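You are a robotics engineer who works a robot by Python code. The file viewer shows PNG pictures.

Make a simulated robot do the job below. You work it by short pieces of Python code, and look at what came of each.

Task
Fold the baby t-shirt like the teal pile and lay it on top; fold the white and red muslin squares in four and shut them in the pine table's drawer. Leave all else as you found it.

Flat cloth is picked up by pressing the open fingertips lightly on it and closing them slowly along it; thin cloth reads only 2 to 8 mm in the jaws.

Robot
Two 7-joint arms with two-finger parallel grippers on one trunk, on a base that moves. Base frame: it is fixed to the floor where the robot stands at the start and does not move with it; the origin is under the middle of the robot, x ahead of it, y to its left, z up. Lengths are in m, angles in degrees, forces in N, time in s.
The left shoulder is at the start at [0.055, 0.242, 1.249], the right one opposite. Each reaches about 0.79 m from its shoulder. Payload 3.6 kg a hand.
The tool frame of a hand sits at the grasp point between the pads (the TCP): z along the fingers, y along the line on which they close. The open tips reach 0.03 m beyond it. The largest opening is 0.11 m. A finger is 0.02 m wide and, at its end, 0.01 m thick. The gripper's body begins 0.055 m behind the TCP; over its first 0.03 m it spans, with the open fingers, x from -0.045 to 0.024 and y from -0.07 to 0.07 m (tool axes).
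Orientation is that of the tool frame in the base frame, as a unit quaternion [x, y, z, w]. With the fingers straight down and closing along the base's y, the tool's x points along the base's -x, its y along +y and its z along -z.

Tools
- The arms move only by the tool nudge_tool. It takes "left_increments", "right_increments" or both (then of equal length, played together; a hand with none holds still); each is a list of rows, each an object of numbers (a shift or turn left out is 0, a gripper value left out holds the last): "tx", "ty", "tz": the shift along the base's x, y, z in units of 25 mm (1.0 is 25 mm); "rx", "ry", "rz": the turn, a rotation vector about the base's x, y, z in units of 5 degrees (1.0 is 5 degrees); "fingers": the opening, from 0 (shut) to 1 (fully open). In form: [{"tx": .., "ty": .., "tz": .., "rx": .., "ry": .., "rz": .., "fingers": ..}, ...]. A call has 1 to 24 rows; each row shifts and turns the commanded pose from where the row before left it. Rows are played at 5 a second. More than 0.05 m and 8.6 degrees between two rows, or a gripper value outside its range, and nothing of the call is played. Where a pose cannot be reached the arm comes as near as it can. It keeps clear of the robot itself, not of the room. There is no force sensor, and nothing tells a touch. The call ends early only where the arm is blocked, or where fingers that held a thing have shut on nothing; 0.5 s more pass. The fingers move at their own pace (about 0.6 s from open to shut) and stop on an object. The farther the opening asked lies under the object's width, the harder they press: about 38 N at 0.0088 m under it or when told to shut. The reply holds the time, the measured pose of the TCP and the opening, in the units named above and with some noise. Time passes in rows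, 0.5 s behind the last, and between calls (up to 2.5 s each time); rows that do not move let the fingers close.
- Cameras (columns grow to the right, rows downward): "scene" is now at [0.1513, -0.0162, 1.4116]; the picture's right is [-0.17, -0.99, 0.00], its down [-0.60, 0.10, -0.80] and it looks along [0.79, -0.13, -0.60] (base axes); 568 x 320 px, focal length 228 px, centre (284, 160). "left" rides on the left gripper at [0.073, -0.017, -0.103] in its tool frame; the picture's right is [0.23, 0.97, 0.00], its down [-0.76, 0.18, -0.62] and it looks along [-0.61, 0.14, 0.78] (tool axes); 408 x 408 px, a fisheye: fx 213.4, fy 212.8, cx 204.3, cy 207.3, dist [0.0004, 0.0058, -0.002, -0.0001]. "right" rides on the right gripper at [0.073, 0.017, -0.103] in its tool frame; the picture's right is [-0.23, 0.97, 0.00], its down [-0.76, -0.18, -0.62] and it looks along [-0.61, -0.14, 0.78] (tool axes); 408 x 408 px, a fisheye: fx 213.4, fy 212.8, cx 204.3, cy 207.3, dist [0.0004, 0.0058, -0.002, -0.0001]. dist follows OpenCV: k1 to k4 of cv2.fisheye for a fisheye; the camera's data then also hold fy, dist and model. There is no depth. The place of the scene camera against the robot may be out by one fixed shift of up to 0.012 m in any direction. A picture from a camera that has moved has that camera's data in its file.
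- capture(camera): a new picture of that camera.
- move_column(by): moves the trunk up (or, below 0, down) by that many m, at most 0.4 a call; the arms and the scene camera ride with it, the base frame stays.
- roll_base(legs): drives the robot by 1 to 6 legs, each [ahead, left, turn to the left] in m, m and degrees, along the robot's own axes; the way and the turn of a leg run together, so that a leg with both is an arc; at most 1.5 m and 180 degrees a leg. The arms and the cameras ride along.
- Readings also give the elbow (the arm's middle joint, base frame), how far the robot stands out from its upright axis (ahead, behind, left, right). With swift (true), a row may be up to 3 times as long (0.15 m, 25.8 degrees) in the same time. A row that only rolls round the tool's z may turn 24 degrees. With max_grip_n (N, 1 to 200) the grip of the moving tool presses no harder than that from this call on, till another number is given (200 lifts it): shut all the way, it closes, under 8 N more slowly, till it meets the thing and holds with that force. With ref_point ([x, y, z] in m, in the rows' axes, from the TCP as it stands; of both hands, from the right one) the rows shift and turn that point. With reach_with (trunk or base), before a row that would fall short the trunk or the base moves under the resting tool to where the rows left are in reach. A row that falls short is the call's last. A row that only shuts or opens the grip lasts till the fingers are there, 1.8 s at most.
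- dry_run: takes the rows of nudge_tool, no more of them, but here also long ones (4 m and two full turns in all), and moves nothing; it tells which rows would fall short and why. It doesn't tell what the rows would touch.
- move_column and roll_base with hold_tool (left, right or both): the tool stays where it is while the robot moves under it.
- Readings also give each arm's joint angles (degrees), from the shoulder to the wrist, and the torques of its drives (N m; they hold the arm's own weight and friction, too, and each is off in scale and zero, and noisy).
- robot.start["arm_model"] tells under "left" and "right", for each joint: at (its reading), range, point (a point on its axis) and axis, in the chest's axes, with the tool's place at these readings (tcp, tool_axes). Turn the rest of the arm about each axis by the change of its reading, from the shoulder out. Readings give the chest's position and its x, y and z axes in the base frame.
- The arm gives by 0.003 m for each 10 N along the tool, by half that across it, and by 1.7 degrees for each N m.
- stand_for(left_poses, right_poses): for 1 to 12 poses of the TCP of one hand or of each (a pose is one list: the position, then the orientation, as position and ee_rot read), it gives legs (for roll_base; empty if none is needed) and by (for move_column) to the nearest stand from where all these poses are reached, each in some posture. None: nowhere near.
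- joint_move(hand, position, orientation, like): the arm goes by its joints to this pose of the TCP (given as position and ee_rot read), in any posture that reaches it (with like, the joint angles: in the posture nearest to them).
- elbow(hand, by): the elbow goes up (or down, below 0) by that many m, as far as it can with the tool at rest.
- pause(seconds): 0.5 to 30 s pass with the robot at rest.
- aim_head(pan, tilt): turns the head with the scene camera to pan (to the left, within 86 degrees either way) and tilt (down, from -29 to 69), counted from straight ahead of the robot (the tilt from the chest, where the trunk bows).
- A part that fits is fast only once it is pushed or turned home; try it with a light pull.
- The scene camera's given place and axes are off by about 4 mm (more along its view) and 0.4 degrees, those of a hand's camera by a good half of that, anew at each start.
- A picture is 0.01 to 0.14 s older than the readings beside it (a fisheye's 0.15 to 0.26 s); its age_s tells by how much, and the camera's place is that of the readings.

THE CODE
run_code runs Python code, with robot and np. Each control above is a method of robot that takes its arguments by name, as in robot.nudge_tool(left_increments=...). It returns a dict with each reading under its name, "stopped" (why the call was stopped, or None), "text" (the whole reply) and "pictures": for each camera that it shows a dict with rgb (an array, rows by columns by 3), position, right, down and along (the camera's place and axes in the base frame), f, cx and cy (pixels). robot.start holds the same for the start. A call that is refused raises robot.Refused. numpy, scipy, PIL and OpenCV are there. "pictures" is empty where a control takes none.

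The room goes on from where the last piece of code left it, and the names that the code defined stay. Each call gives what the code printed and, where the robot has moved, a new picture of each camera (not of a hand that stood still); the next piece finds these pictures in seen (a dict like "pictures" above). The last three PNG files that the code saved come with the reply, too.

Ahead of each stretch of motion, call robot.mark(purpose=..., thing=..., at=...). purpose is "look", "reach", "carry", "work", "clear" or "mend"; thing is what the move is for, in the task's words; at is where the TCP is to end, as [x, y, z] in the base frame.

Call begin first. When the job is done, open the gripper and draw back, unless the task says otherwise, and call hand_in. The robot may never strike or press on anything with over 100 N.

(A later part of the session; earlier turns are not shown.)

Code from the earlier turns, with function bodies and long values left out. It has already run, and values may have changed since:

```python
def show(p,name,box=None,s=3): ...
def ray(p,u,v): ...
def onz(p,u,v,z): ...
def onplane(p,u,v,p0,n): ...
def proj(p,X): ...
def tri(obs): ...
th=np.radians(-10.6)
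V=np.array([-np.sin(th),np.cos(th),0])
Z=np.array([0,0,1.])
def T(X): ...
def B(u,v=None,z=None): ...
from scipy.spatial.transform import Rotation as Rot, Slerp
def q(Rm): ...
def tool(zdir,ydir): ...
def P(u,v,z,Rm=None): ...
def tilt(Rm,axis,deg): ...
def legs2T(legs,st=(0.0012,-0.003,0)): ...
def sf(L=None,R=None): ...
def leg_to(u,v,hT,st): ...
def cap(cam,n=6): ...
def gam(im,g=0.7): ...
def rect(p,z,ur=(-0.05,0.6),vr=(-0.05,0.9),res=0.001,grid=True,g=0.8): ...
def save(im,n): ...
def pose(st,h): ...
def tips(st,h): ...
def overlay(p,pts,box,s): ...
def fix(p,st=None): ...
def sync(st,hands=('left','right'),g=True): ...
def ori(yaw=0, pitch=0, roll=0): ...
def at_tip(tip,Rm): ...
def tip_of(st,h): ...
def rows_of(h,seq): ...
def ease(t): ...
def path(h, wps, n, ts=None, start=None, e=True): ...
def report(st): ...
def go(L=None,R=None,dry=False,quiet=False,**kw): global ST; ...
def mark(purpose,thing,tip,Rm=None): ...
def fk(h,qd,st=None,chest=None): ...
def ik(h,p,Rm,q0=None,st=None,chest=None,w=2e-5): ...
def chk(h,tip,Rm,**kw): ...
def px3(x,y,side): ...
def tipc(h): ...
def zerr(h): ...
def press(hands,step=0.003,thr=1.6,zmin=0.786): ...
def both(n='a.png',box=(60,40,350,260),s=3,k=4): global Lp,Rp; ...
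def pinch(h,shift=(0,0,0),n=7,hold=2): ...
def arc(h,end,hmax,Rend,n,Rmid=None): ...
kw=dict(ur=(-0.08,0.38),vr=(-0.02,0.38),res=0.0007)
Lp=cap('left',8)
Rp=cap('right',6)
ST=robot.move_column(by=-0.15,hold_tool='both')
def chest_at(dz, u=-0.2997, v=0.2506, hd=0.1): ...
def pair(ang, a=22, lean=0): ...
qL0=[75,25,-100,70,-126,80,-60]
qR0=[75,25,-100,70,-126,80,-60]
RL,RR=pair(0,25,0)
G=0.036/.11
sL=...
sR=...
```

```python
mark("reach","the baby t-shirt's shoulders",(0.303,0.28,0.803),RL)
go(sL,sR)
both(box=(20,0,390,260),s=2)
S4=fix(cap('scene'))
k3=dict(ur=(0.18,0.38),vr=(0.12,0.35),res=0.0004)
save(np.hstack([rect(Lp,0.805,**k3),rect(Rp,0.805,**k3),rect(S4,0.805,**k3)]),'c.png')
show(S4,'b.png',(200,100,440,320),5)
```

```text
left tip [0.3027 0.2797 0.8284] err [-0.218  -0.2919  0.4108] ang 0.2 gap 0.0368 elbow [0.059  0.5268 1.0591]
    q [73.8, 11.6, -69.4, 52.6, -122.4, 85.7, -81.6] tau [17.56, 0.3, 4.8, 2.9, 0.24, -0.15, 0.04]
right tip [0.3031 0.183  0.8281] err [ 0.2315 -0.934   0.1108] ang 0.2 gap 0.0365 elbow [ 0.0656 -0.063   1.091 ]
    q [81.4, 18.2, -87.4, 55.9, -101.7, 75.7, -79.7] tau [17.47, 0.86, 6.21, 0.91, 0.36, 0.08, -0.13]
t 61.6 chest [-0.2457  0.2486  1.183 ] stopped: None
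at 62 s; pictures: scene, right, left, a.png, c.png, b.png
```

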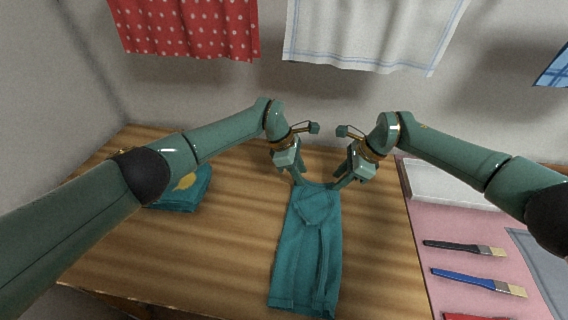

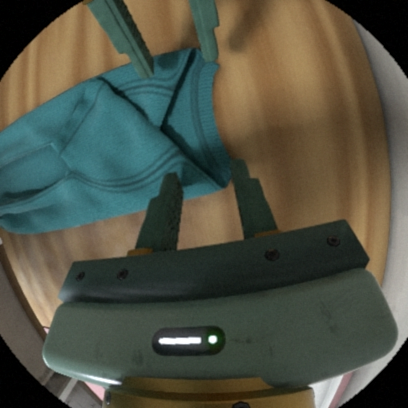

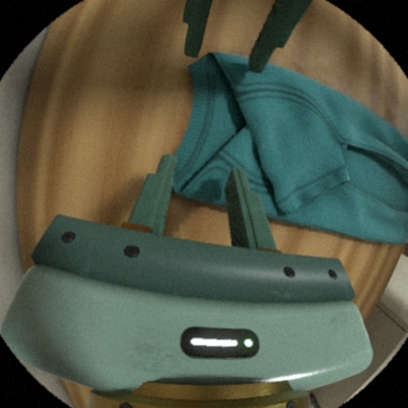

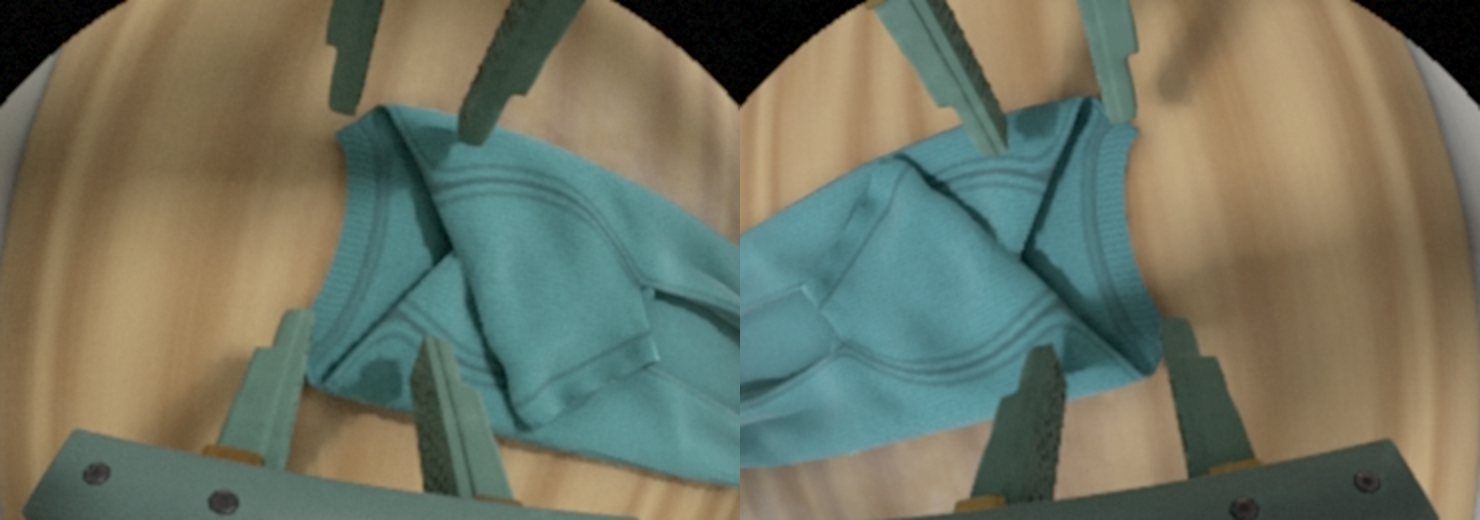

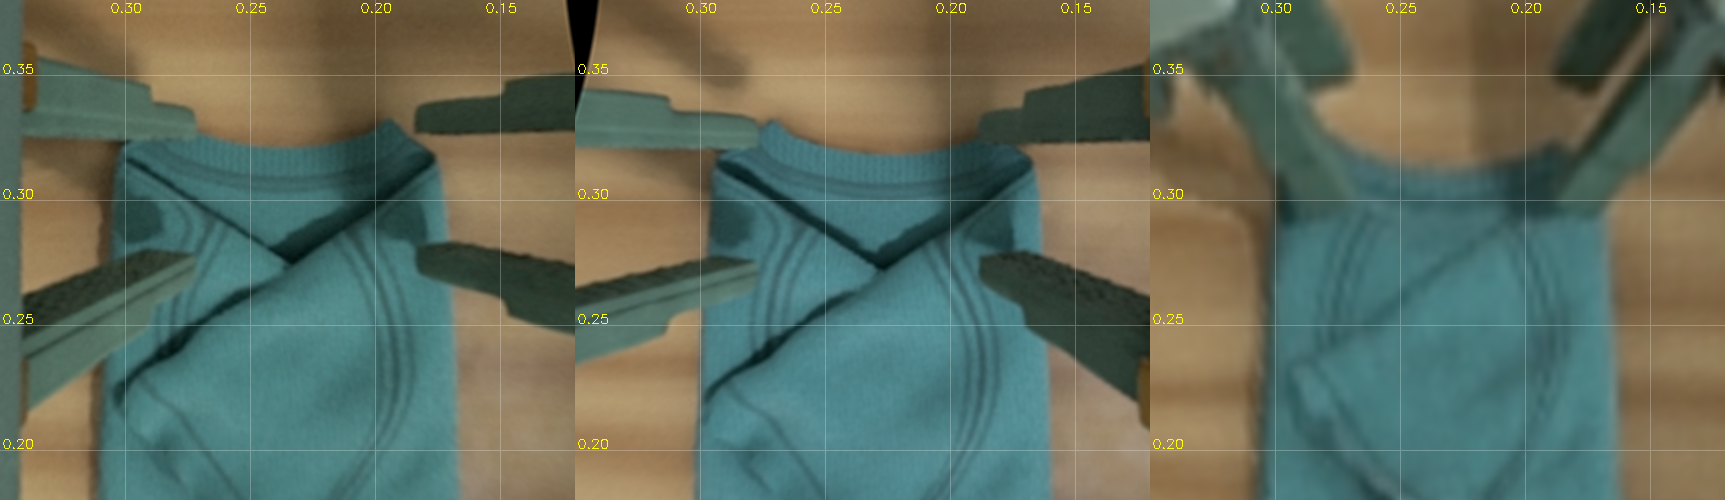

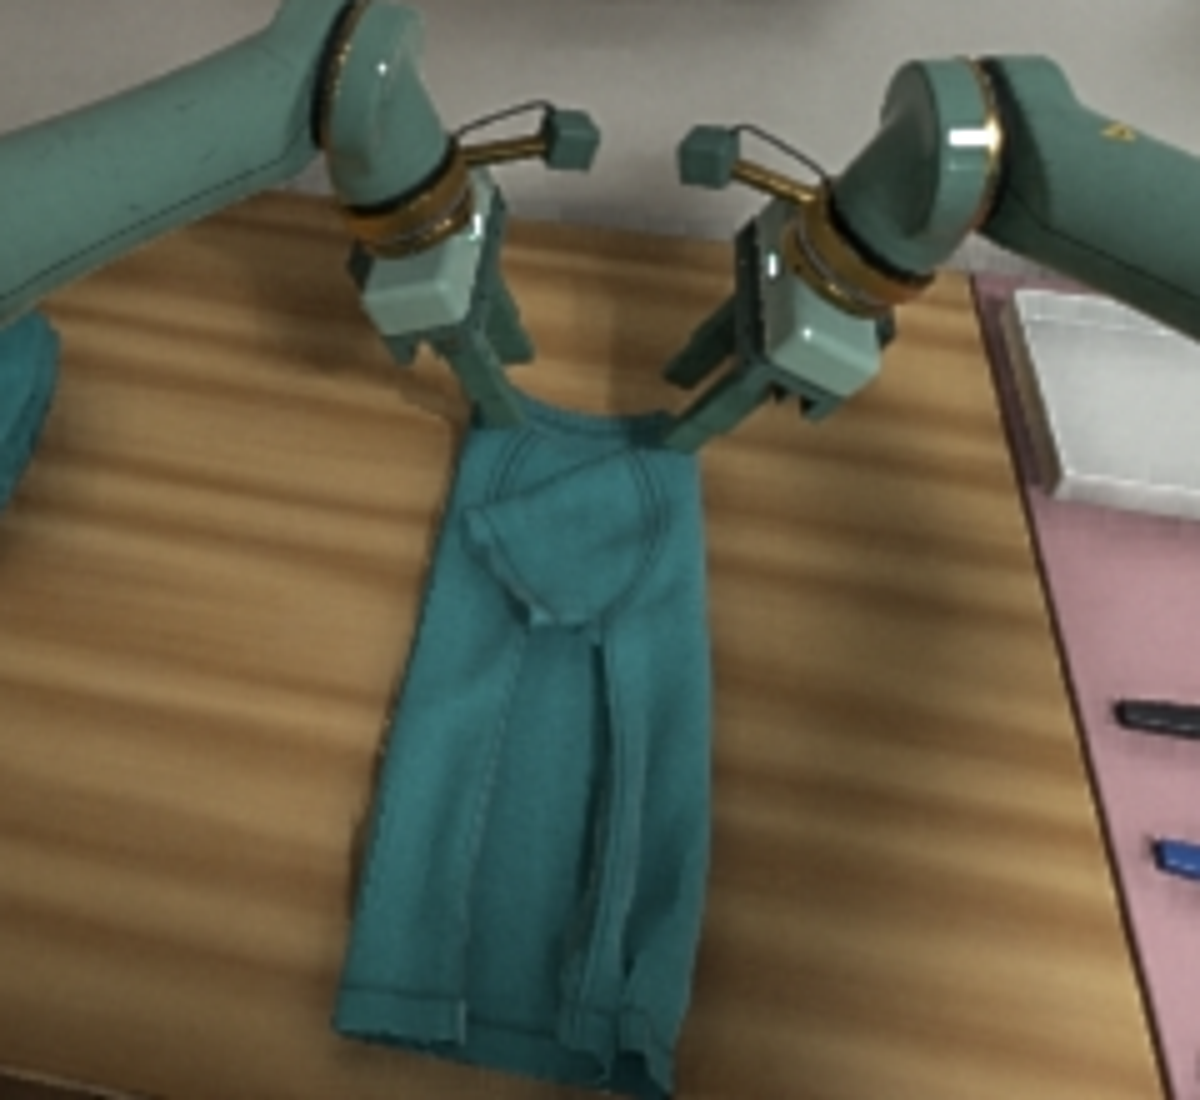

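```python
go(path('left',[((0.306,0.283,0.802),None,None)],5),path('right',[((0.305,0.187,0.802),None,None)],5),quiet=True)
print(zerr('left'),zerr('right'))
hs=[h for h in ('left','right') if zerr(h)<1.8]
if hs: press(hs,step=0.002,thr=1.8,zmin=0.794)
both('b.png')
go(pinch('left',(-0.014,0,0),n=8),pinch('right',(-0.014,0,0),n=8))
both()
S4=fix(cap('scene'))
save(rect(S4,0.805,**kw),'c.png')
```

```text
1.2107663889004971 2.210766388900498
[('left', np.float64(0.8), np.float64(2.6), [15.89, 0.07, 3.9, 1.98])]
left tip [0.2932 0.2832 0.8025] err [1.0773 0.1822 2.5108] ang 0.3 gap 0.0038 elbow [0.0521 0.5318 1.044 ]
    q [70.7, 12.6, -69.7, 54.2, -122.7, 82.4, -80.2] tau [14.5, 0.4, 3.16, 1.71, 0.03, 0.21, -0.01]
right tip [0.2923 0.1868 0.8044] err [ 1.1571 -0.2076  2.4108] ang 0.3 gap 0.0061 elbow [ 0.0609 -0.0649  1.0779]
    q [78.7, 18.7, -87.7, 57.8, -102.8, 72.1, -77.3] tau [13.79, 0.89, 4.08, 0.66, 0.16, 0.37, -0.19]
t 65.7 chest [-0.2461  0.2487  1.1831] stopped: None
at 66 s; pictures: scene, right, left, b.png, a.png, c.png
```

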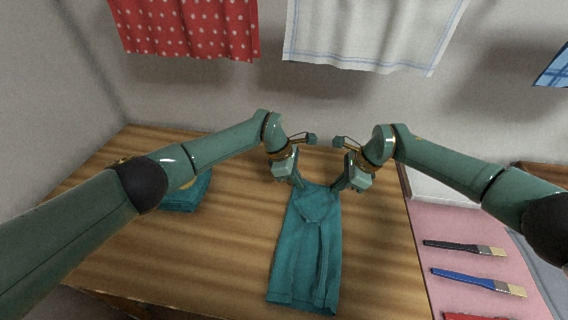

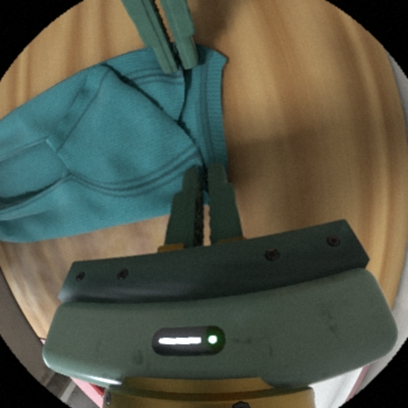

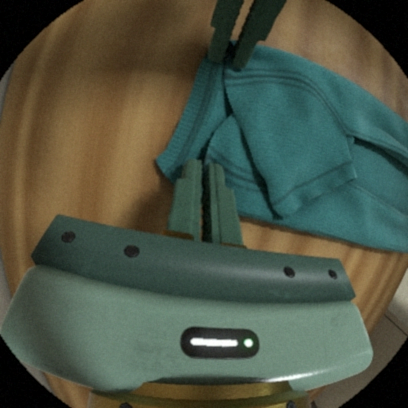

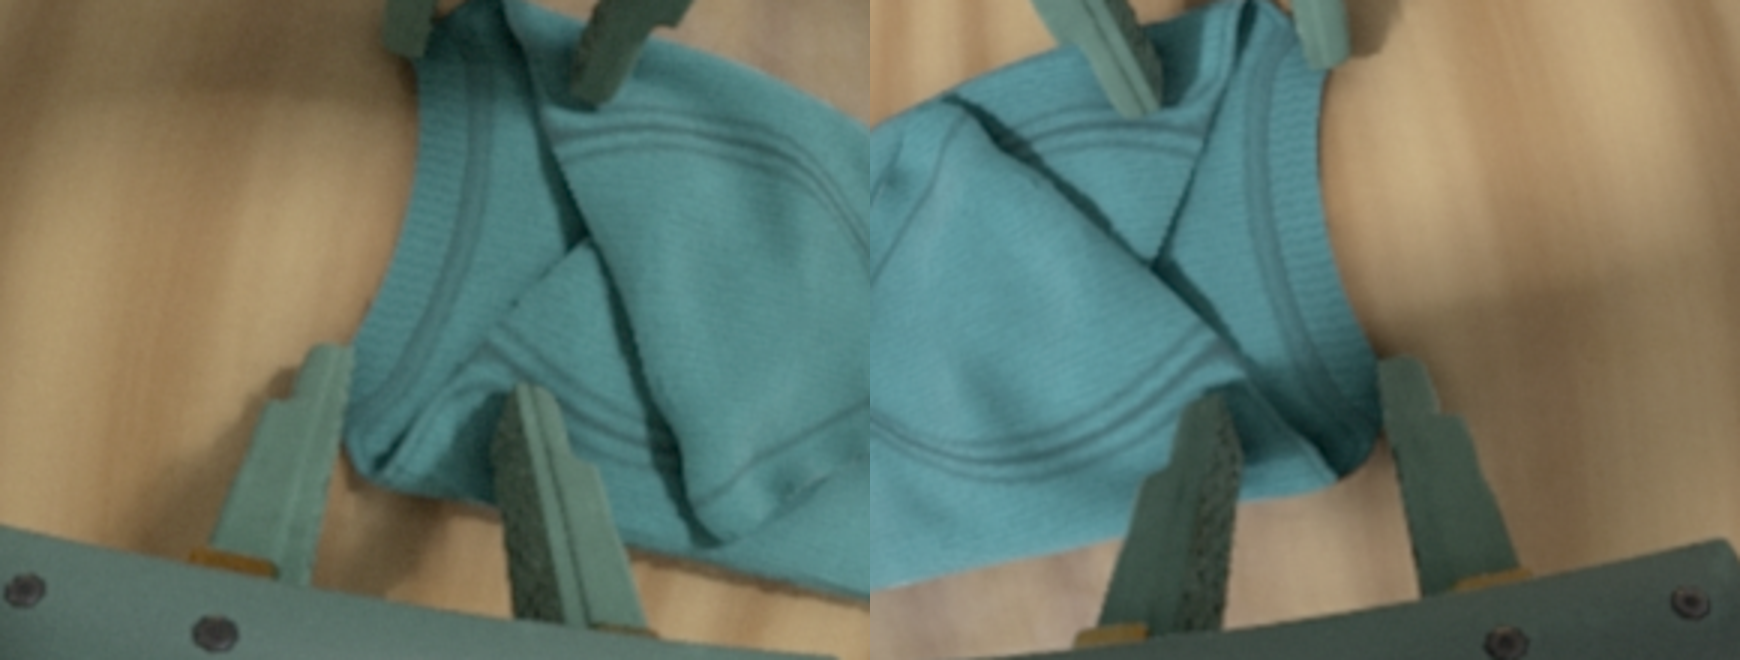

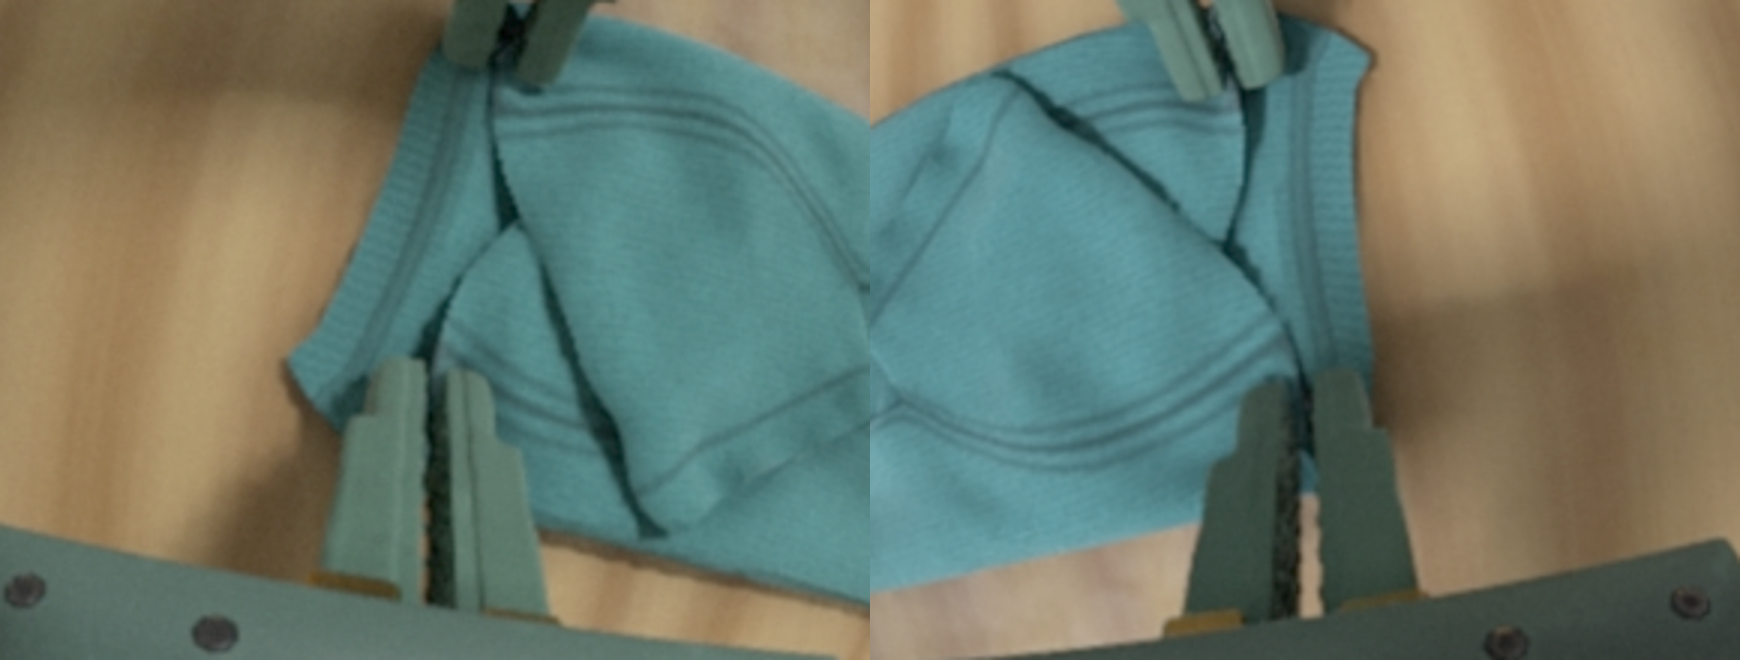

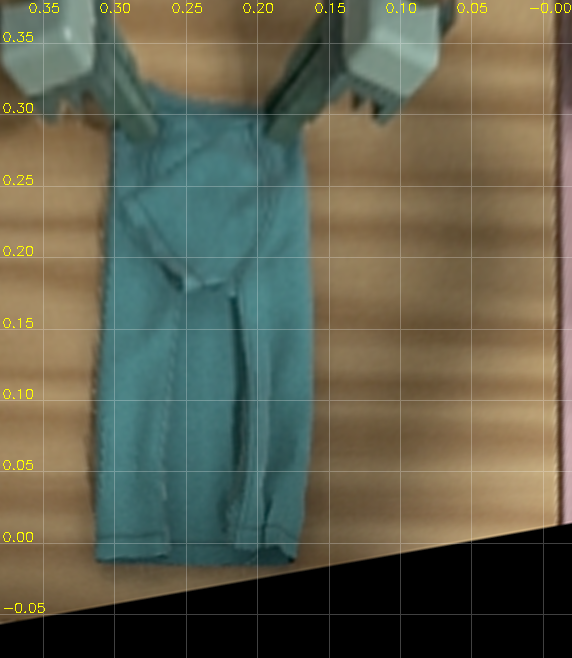

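```python
def foldpath(h,pts,dv,leans,n,a=25,ang=0):
    p0=tipc(h); i=0 if h=='left' else 1; m=len(pts)
    wps=[((u,p0[1]+dv*(k+1)/m,z),pair(ang,a,ln)[i],None) for k,((u,z),ln) in enumerate(zip(pts,leans))]
    P_=np.array([p0]+[w[0] for w in wps]); L=np.cumsum(np.linalg.norm(np.diff(P_,axis=0),axis=1))
    return path(h,wps,n,ts=L/L[-1])
pts=[(0.277,0.833),(0.237,0.873),(0.19,0.908),(0.15,0.918),(0.11,0.908),(0.062,0.866),(0.025,0.824)]
leans=[3,8,13,15,15,12,8]
sL=foldpath('left',pts,0.004,leans,24); sR=foldpath('right',pts,0.004,leans,24)
go(sL,sR,dry=True)
```

```text
dry: every row is in reach | max step [(20, np.float64(1.6)), (20, np.float64(1.6))]
at 66 s; pictures: scene
```

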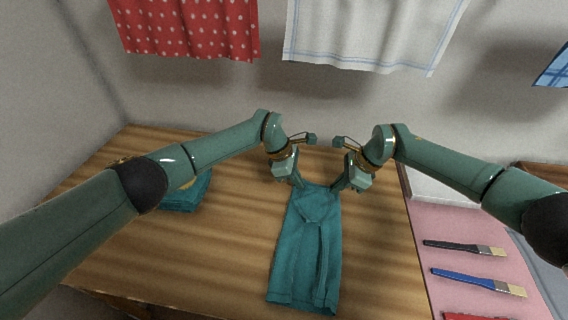

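```python
mark("work","the baby t-shirt's top half",(0.025,0.287,0.824),pair(0,25,8)[0])
go(sL[:11],sR[:11])
both(box=(20,0,390,260),s=2)
S4=fix(cap('scene')); show(S4,'b.png',(200,100,440,320),5)
```

```text
left tip [0.1845 0.2851 0.9102] err [-0.1493  0.4072  0.1211] ang 0.3 gap 0.0032 elbow [0.0198 0.6386 1.0561]
    q [69.7, 33.1, -69.2, 110.8, -140.5, 87.4, -47.2] tau [13.85, 0.77, 6.5, 2.1, -0.01, -0.3, -0.08]
right tip [0.1833 0.1885 0.9104] err [-0.2244 -0.3669 -0.0973] ang 0.3 gap 0.0029 elbow [ 0.0251 -0.1716  1.1251]
    q [85.9, 40.1, -88.9, 112.7, -126.1, 69.9, -37.5] tau [13.08, 1.25, 8.35, 1.03, -0.13, -0.35, -0.14]
t 68.4 chest [-0.2457  0.2488  1.1833] stopped: None
at 69 s; pictures: scene, right, left, a.png, b.png
```

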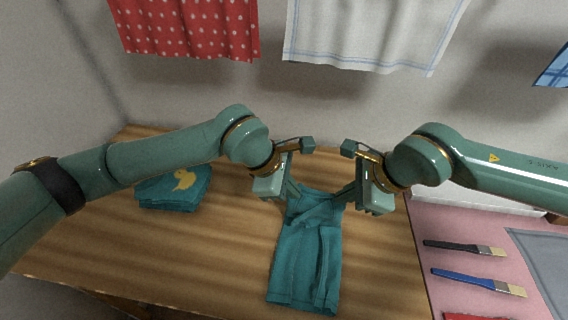

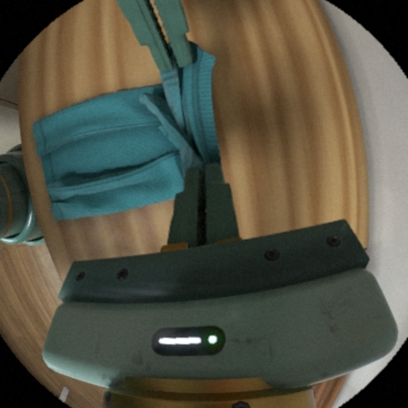

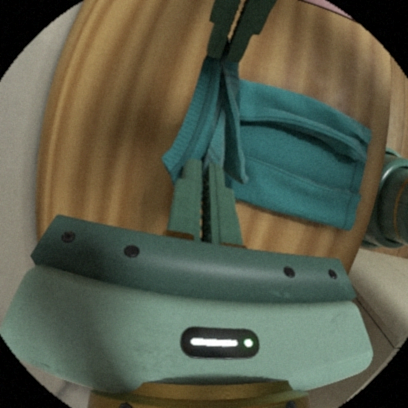

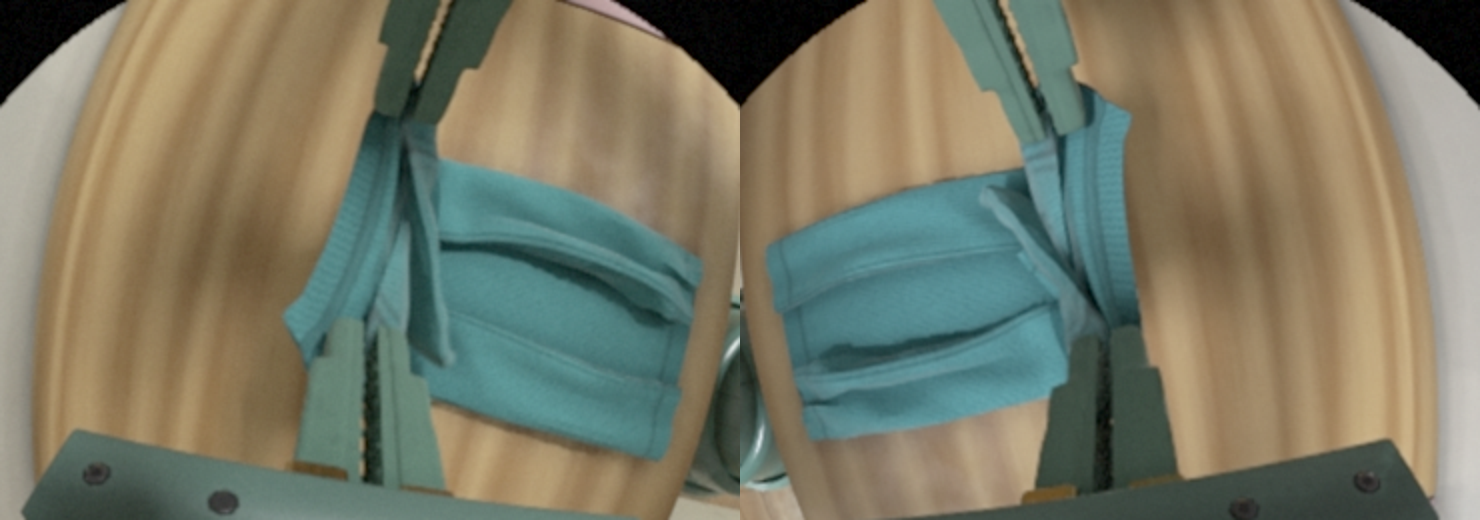

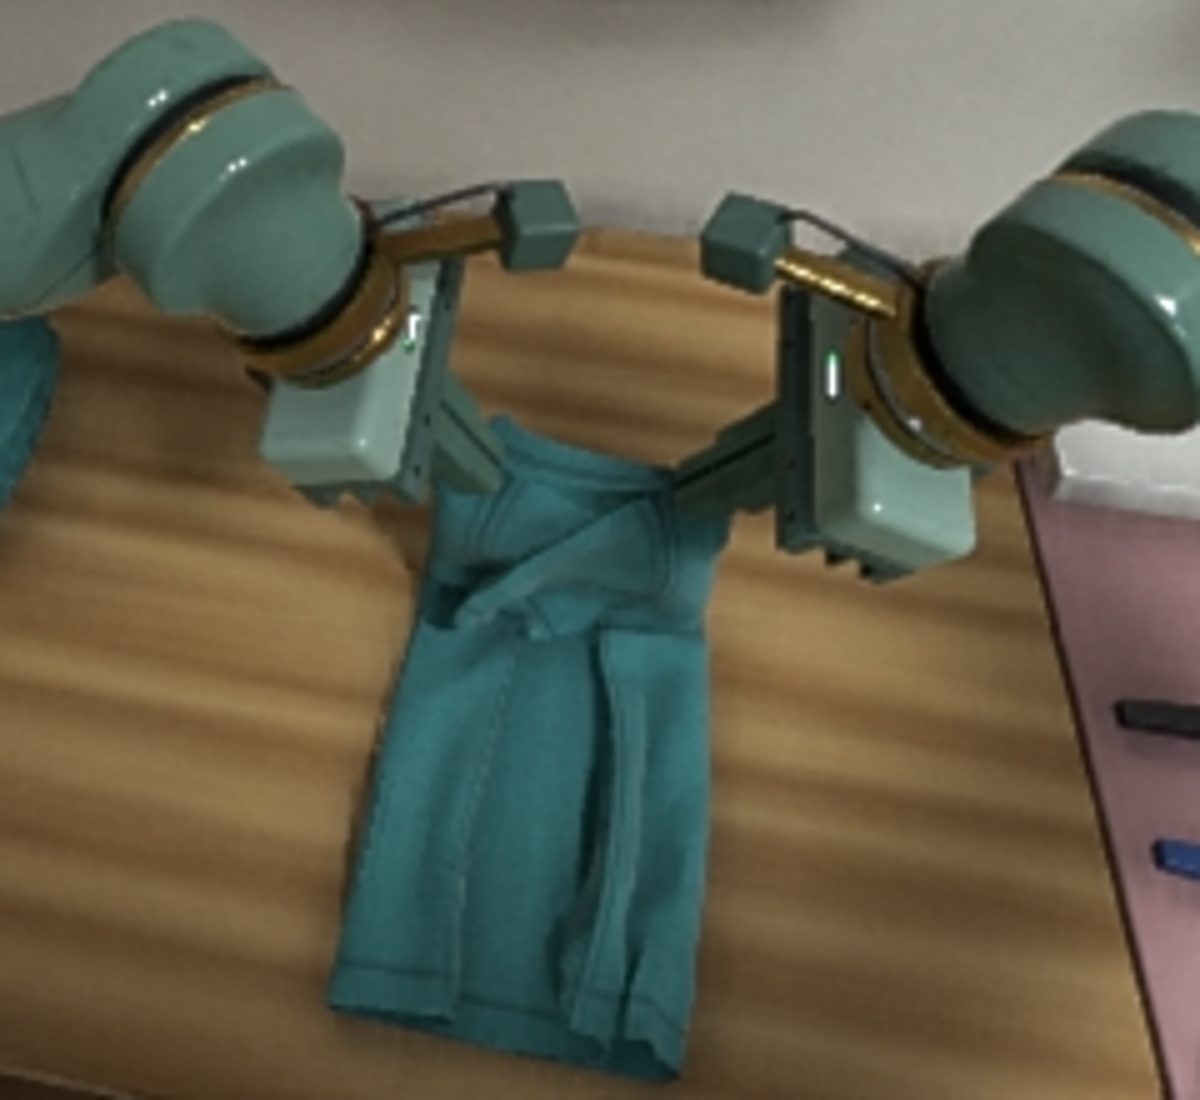

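```python
go(sL[11:],sR[11:])
both(box=(20,0,390,260),s=2)
S4=fix(cap('scene')); show(S4,'b.png',(200,150,440,320),5)
k3=dict(ur=(-0.08,0.2),vr=(0.12,0.35),res=0.0004)
save(np.hstack([rect(Lp,0.803,**k3),rect(Rp,0.803,**k3),rect(S4,0.803,**k3)]),'c.png')
```

```text
left tip [0.0248 0.2869 0.8247] err [-0.1841  0.0043  0.6754] ang 0.3 gap 0.0035 elbow [-0.0424  0.6669  0.9991]
    q [52.9, 39.5, -79.2, 132.7, -160.2, 86.1, -29.3] tau [9.83, 2.19, 4.43, 3.78, 0.0, -0.2, 0.06]
right tip [0.0254 0.1904 0.8244] err [ 0.3453 -0.5211  0.4754] ang 0.2 gap 0.0029 elbow [-0.0117 -0.1885  1.0632]
    q [70.9, 43.9, -98.1, 134.1, -153.4, 71.5, -15.3] tau [9.33, 2.34, 5.28, 2.56, 0.1, -0.24, -0.18]
t 72.2 chest [-0.2457  0.2487  1.1831] stopped: None
at 75 s; pictures: scene, right, left, a.png, b.png, c.png
```

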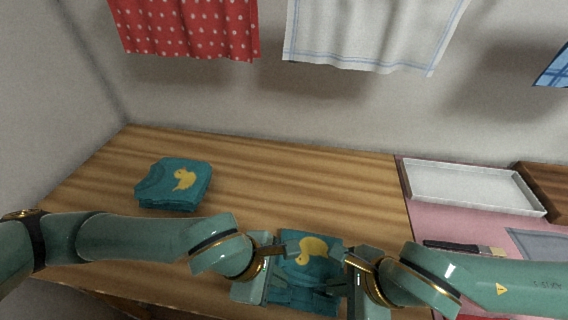

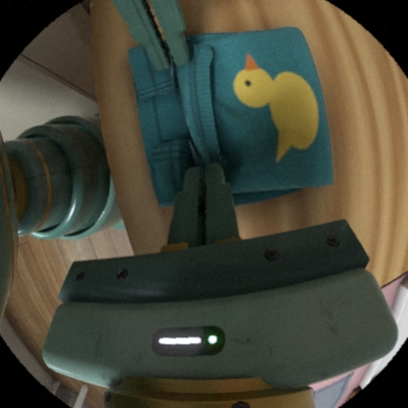

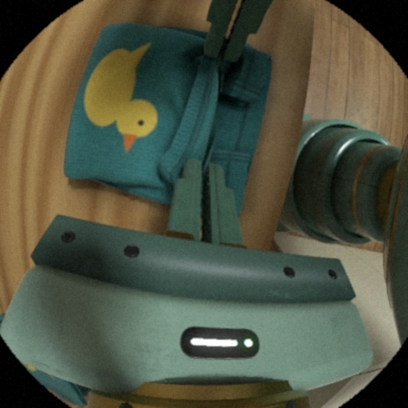

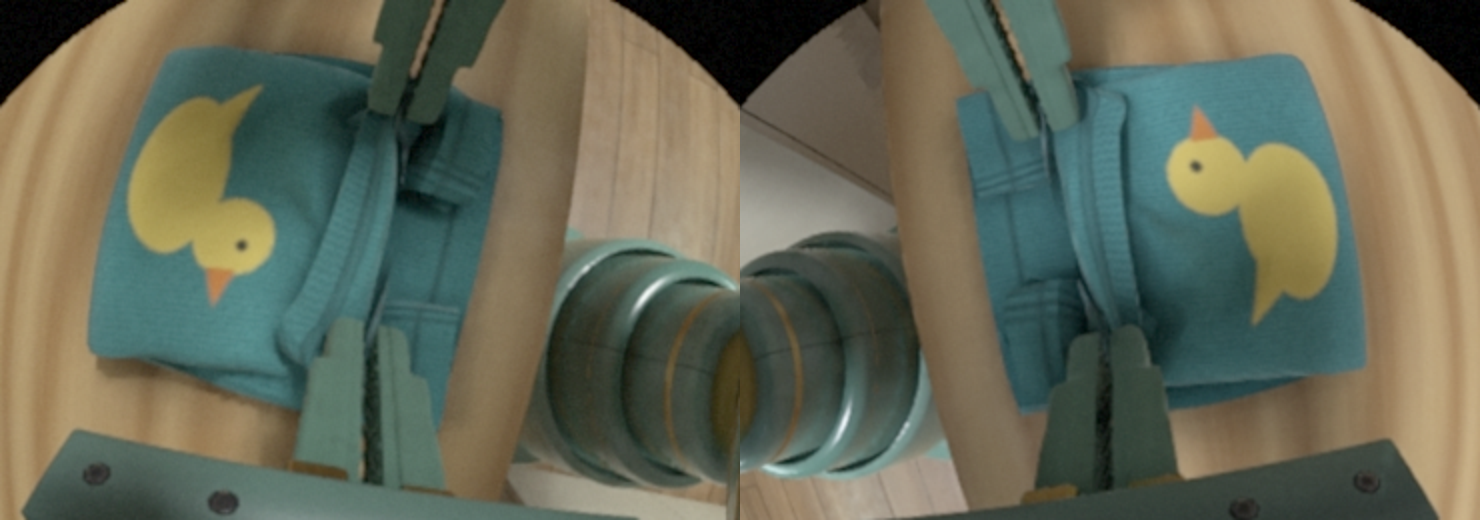

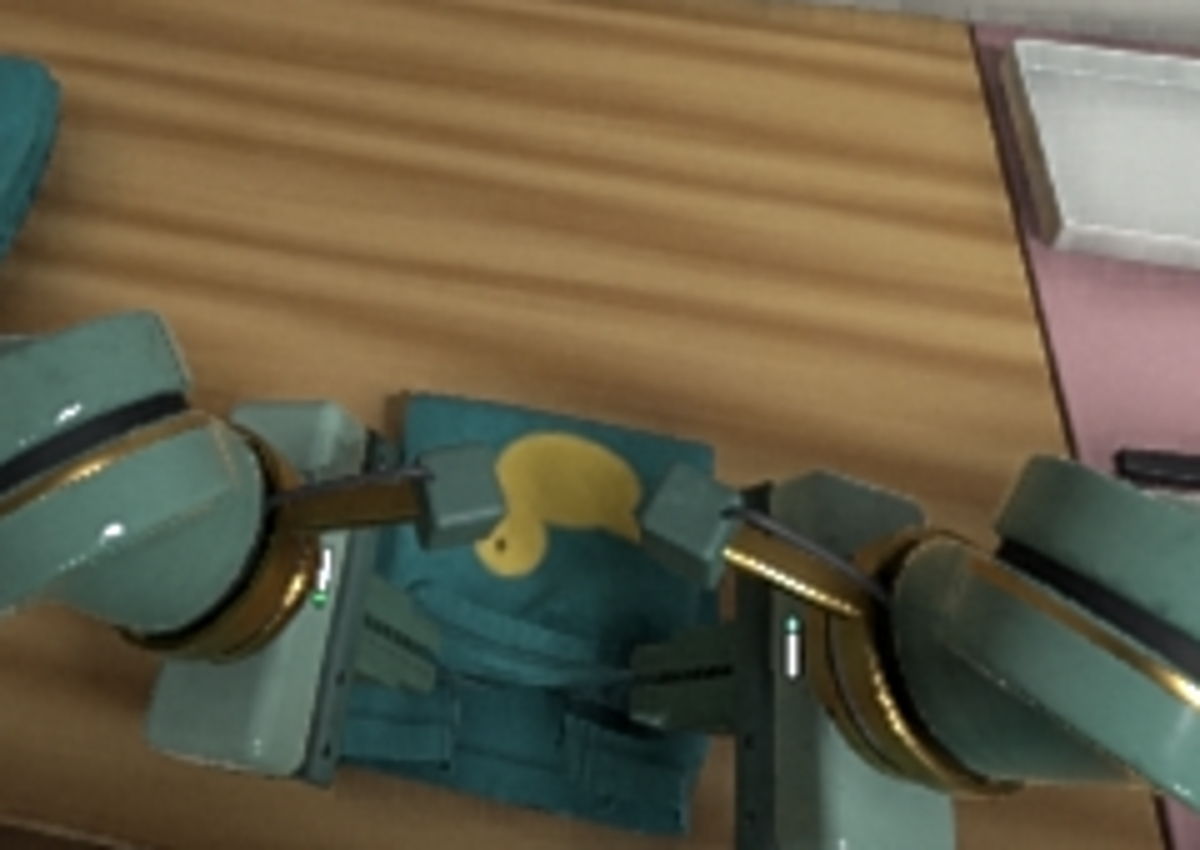

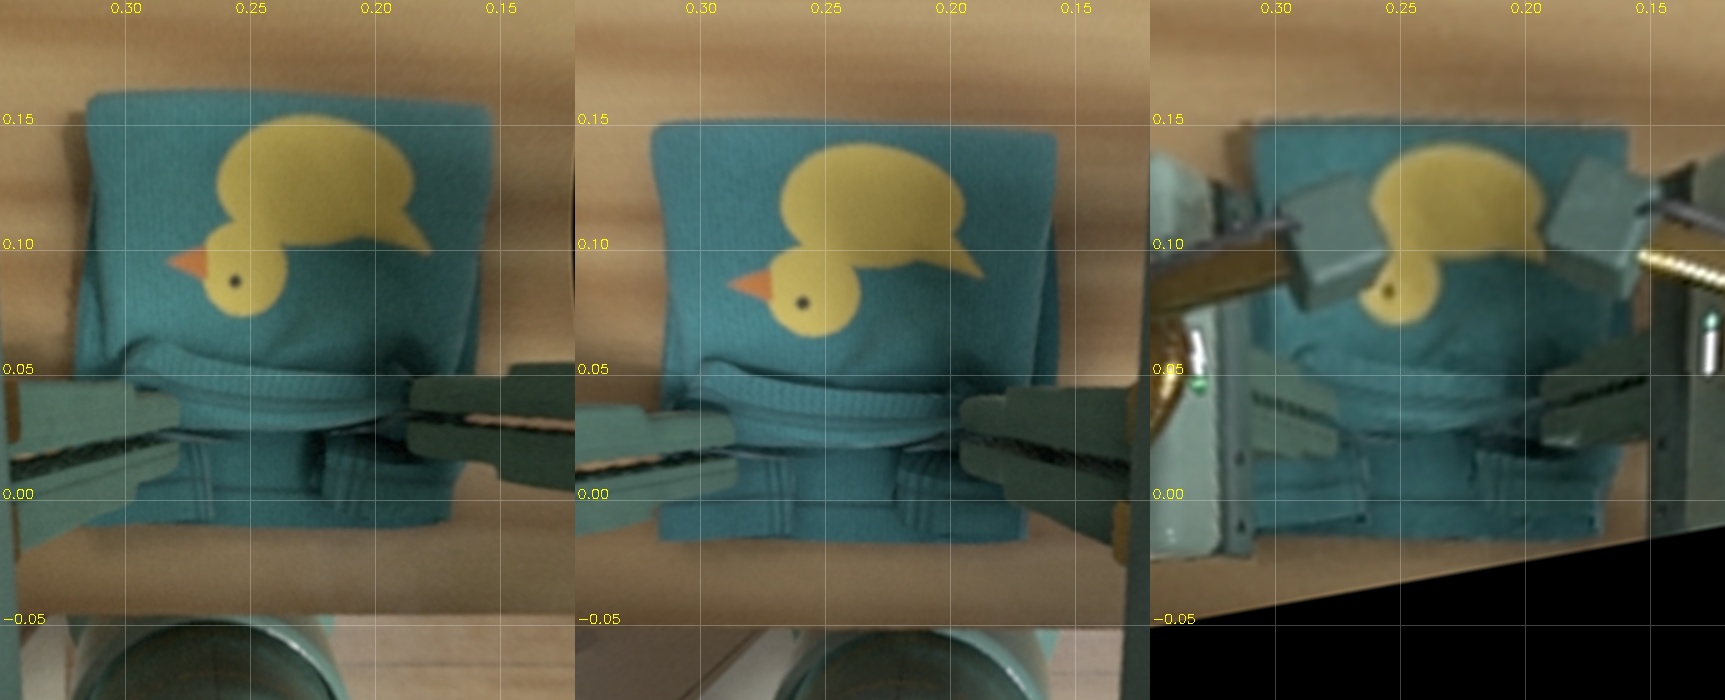

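```python
RL,RR=pair(0,24,4)
def rel(h,i):
    p=tipc(h); Rm=(RL,RR)[i]
    return path(h,[(p+[0,0,0.001],None,0.016/.11),(p+[0.004,0,0.018],None,0.02/.11),(p+[0.035,0,0.024],Rm,0.016/.11),(p+[0.062,0,0.014],Rm,0.016/.11)],12,ts=[.28,.5,.76,1],e=False)
mark("clear","the baby t-shirt's shoulders",(0.087,0.287,0.838),RL)
go(rel('left',0),rel('right',1))
L5,R5=Lp,Rp
both(box=(20,0,390,260),s=2)
S4=fix(cap('scene')); show(S4,'b.png',(200,150,440,320),5)
save(np.hstack([rect(Lp,0.82,**k3),rect(Rp,0.82,**k3),rect(S4,0.82,**k3)]),'c.png')
```

```text
left tip [0.0868 0.2867 0.8389] err [-0.2436 -0.1923  0.8604] ang 0.2 gap 0.016 elbow [-0.0144  0.6524  1.018 ]
    q [59.5, 36.2, -74.3, 120.3, -145.0, 86.8, -38.6] tau [11.43, 1.75, 5.46, 3.09, -0.11, -0.3, 0.02]
right tip [0.0876 0.1897 0.8379] err [ 0.6238 -1.3021 -0.1396] ang 0.1 gap 0.016 elbow [ 0.0067 -0.1777  1.0819]
    q [76.1, 41.6, -93.2, 121.6, -133.6, 69.7, -28.1] tau [10.92, 1.68, 6.81, 2.08, -0.02, -0.14, -0.09]
t 88.0 chest [-0.2459  0.2486  1.1831] stopped: None
at 88 s; pictures: scene, right, left, a.png, b.png, c.png
```

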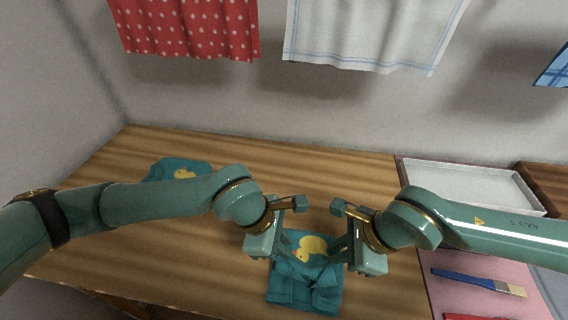

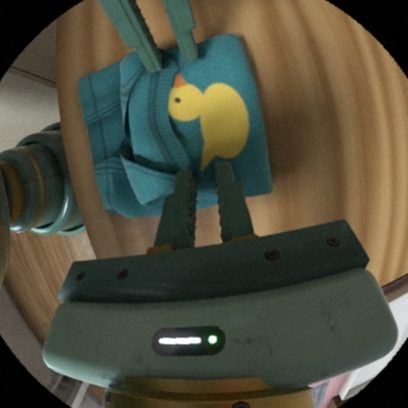

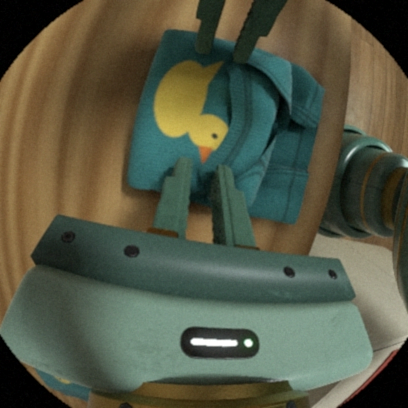

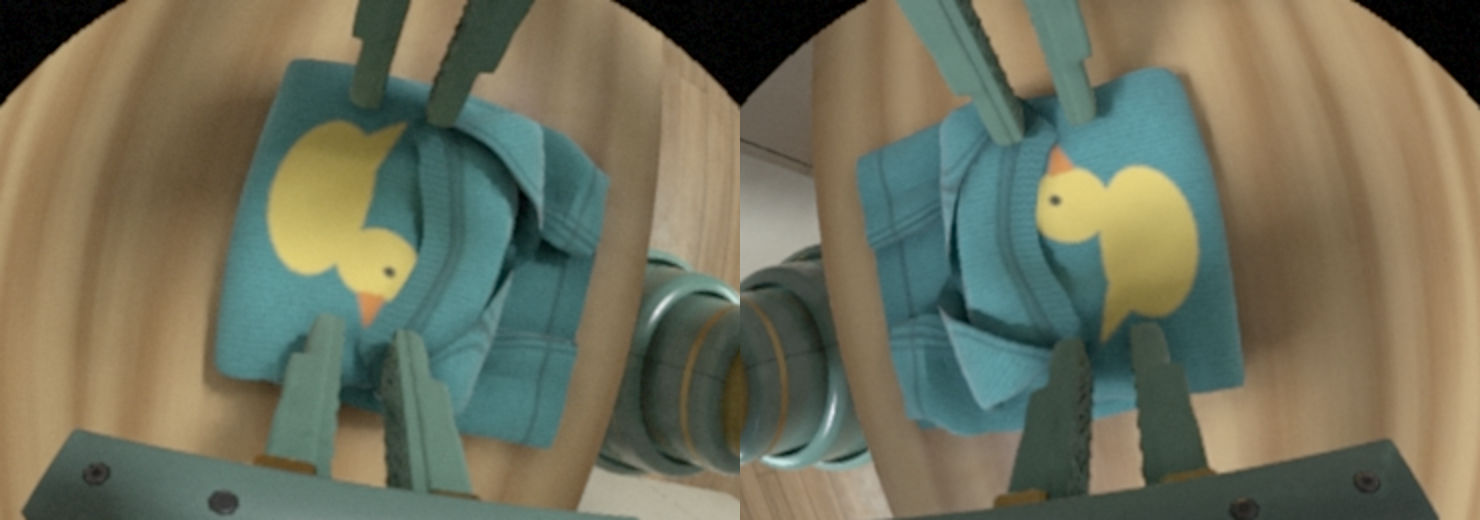

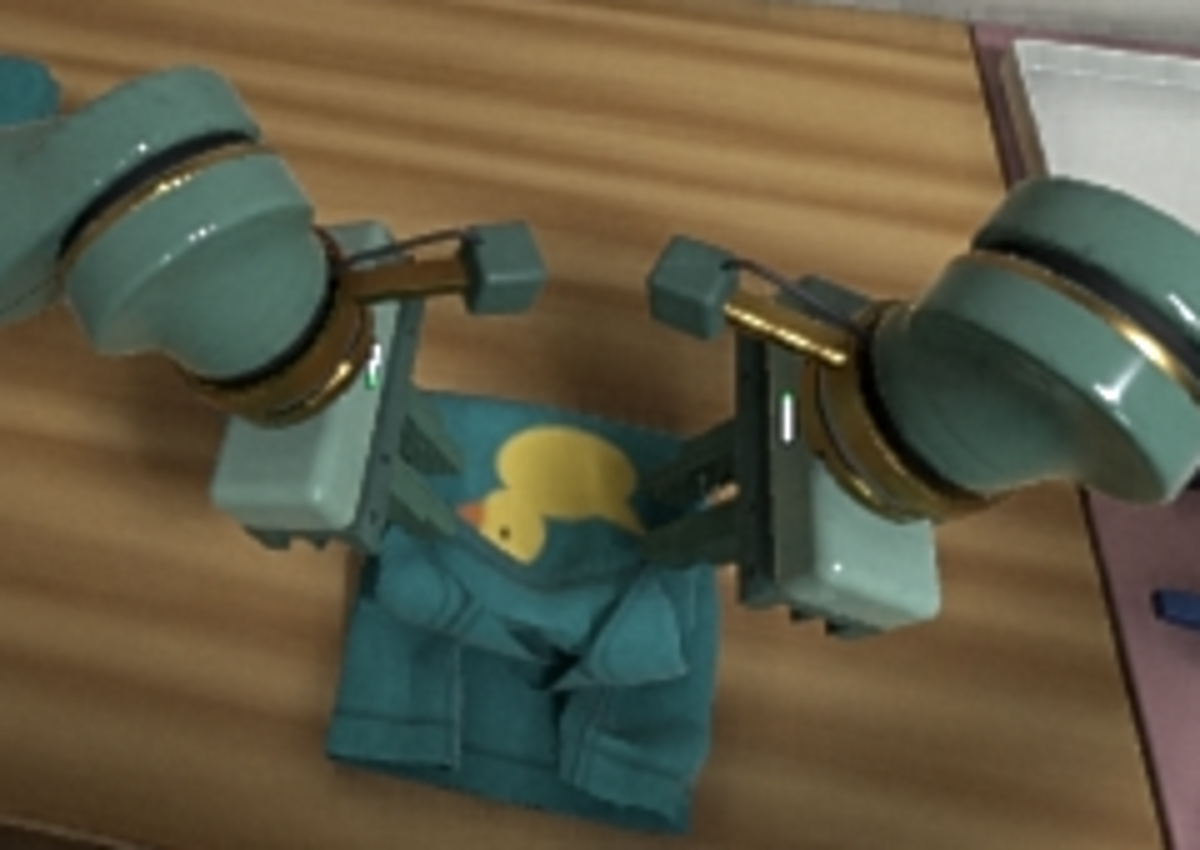

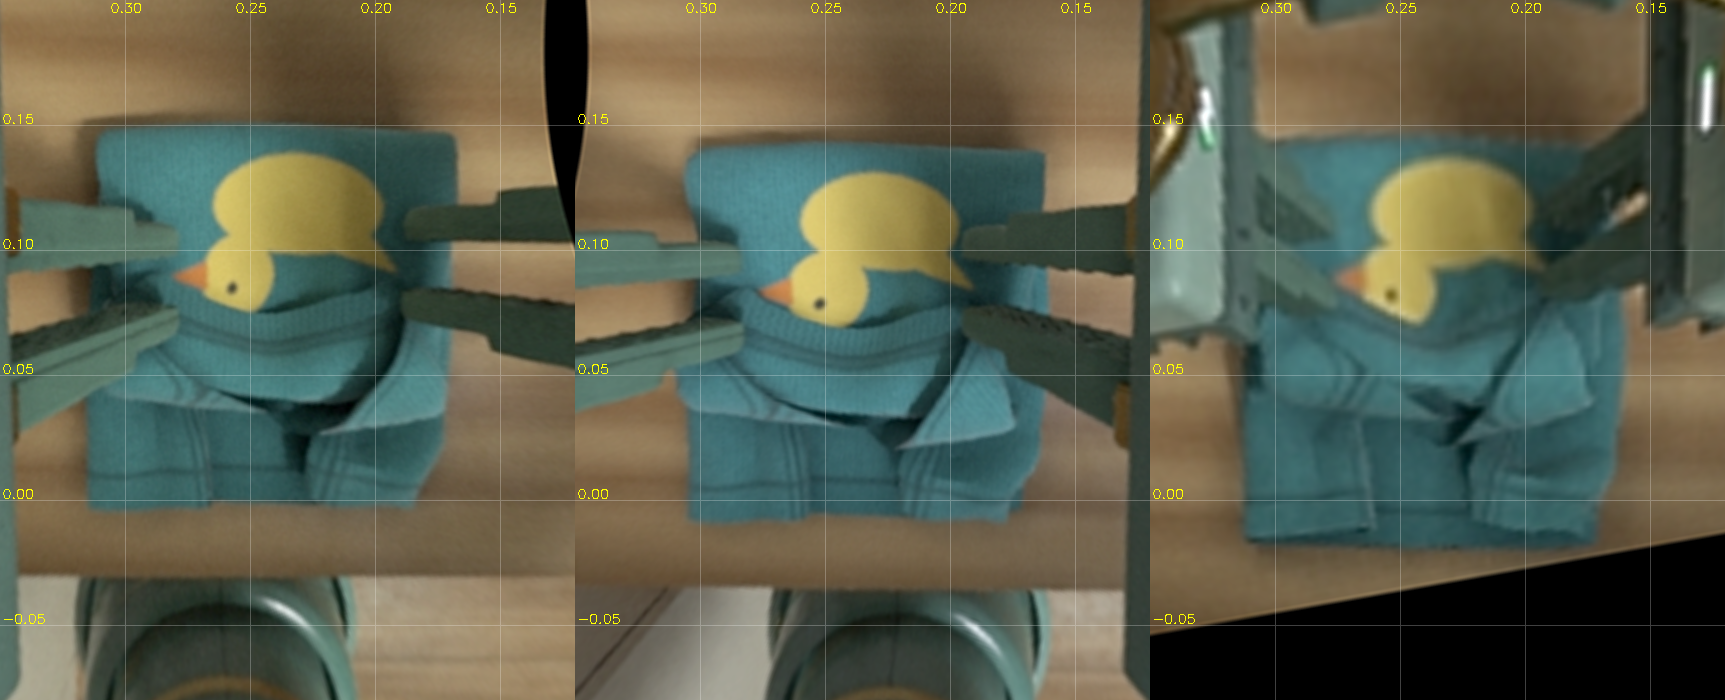

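```python
def p2(x,y,side): return (20+(x-740*side)/2,y/2)
def ps(x,y): return (200+x/5,150+y/5)
for k,o in {'eye':[(L5,*p2(242,245,0)),(Lp,*p2(389,272,0)),(R5,*p2(1196,166,1)),(Rp,*p2(1055,201,1)),(S4,*ps(504,533))],
            'tail':[(L5,*p2(262,86,0)),(Lp,*p2(407,122,0)),(R5,*p2(1254,324,1)),(Rp,*p2(1103,342,1))],
            'beak':[(L5,*p2(214,306,0)),(Lp,*p2(365,326,0)),(R5,*p2(1198,105,1)),(Rp,*p2(1058,146,1))]}.items():
    X,e=tri(o); print(k,T(X),np.round(e,1))
    print('   L',T(tri(o[:2])[0]),'R',T(tri(o[2:4])[0]))
    if len(o)>4: print('   LS',T(tri([o[1],o[4]])[0]),'RS',T(tri([o[3],o[4]])[0]))
X,e=tri([(Lp,*p2(541,232,0)),(Rp,*p2(940,309,1)),(S4,*ps(553,688))]); print('sleeve tip',T(X),e)
Lp=cap('left',8);Rp=cap('right',8)
show(gam(Lp['rgb'],.6),'a.png',(150,10,330,240),6); show(gam(Rp['rgb'],.6),'b.png',(70,20,250,230),6)
```

```text
eye [0.0812 0.2554 0.8121] [3.6 4.  5.9 4.2 1.8]
   L [0.0842 0.2568 0.8103] R [0.0775 0.256  0.8081]
   LS [0.0846 0.2547 0.8108] RS [0.0795 0.2518 0.8228]
tail [0.0878 0.1892 0.818 ] [3.9 4.1 4.7 3.5]
   L [0.0907 0.1896 0.8191] R [0.0852 0.189  0.8152]
beak [0.0867 0.2819 0.8131] [4.2 3.1 4.1 4.5]
   L [0.0892 0.2823 0.8147] R [0.0839 0.2809 0.8136]
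sleeve tip [0.023  0.2228 0.8178] [2.274705301113162, 4.003515340972845, 1.3288851088150129]
at 88 s; pictures: a.png, b.png
```

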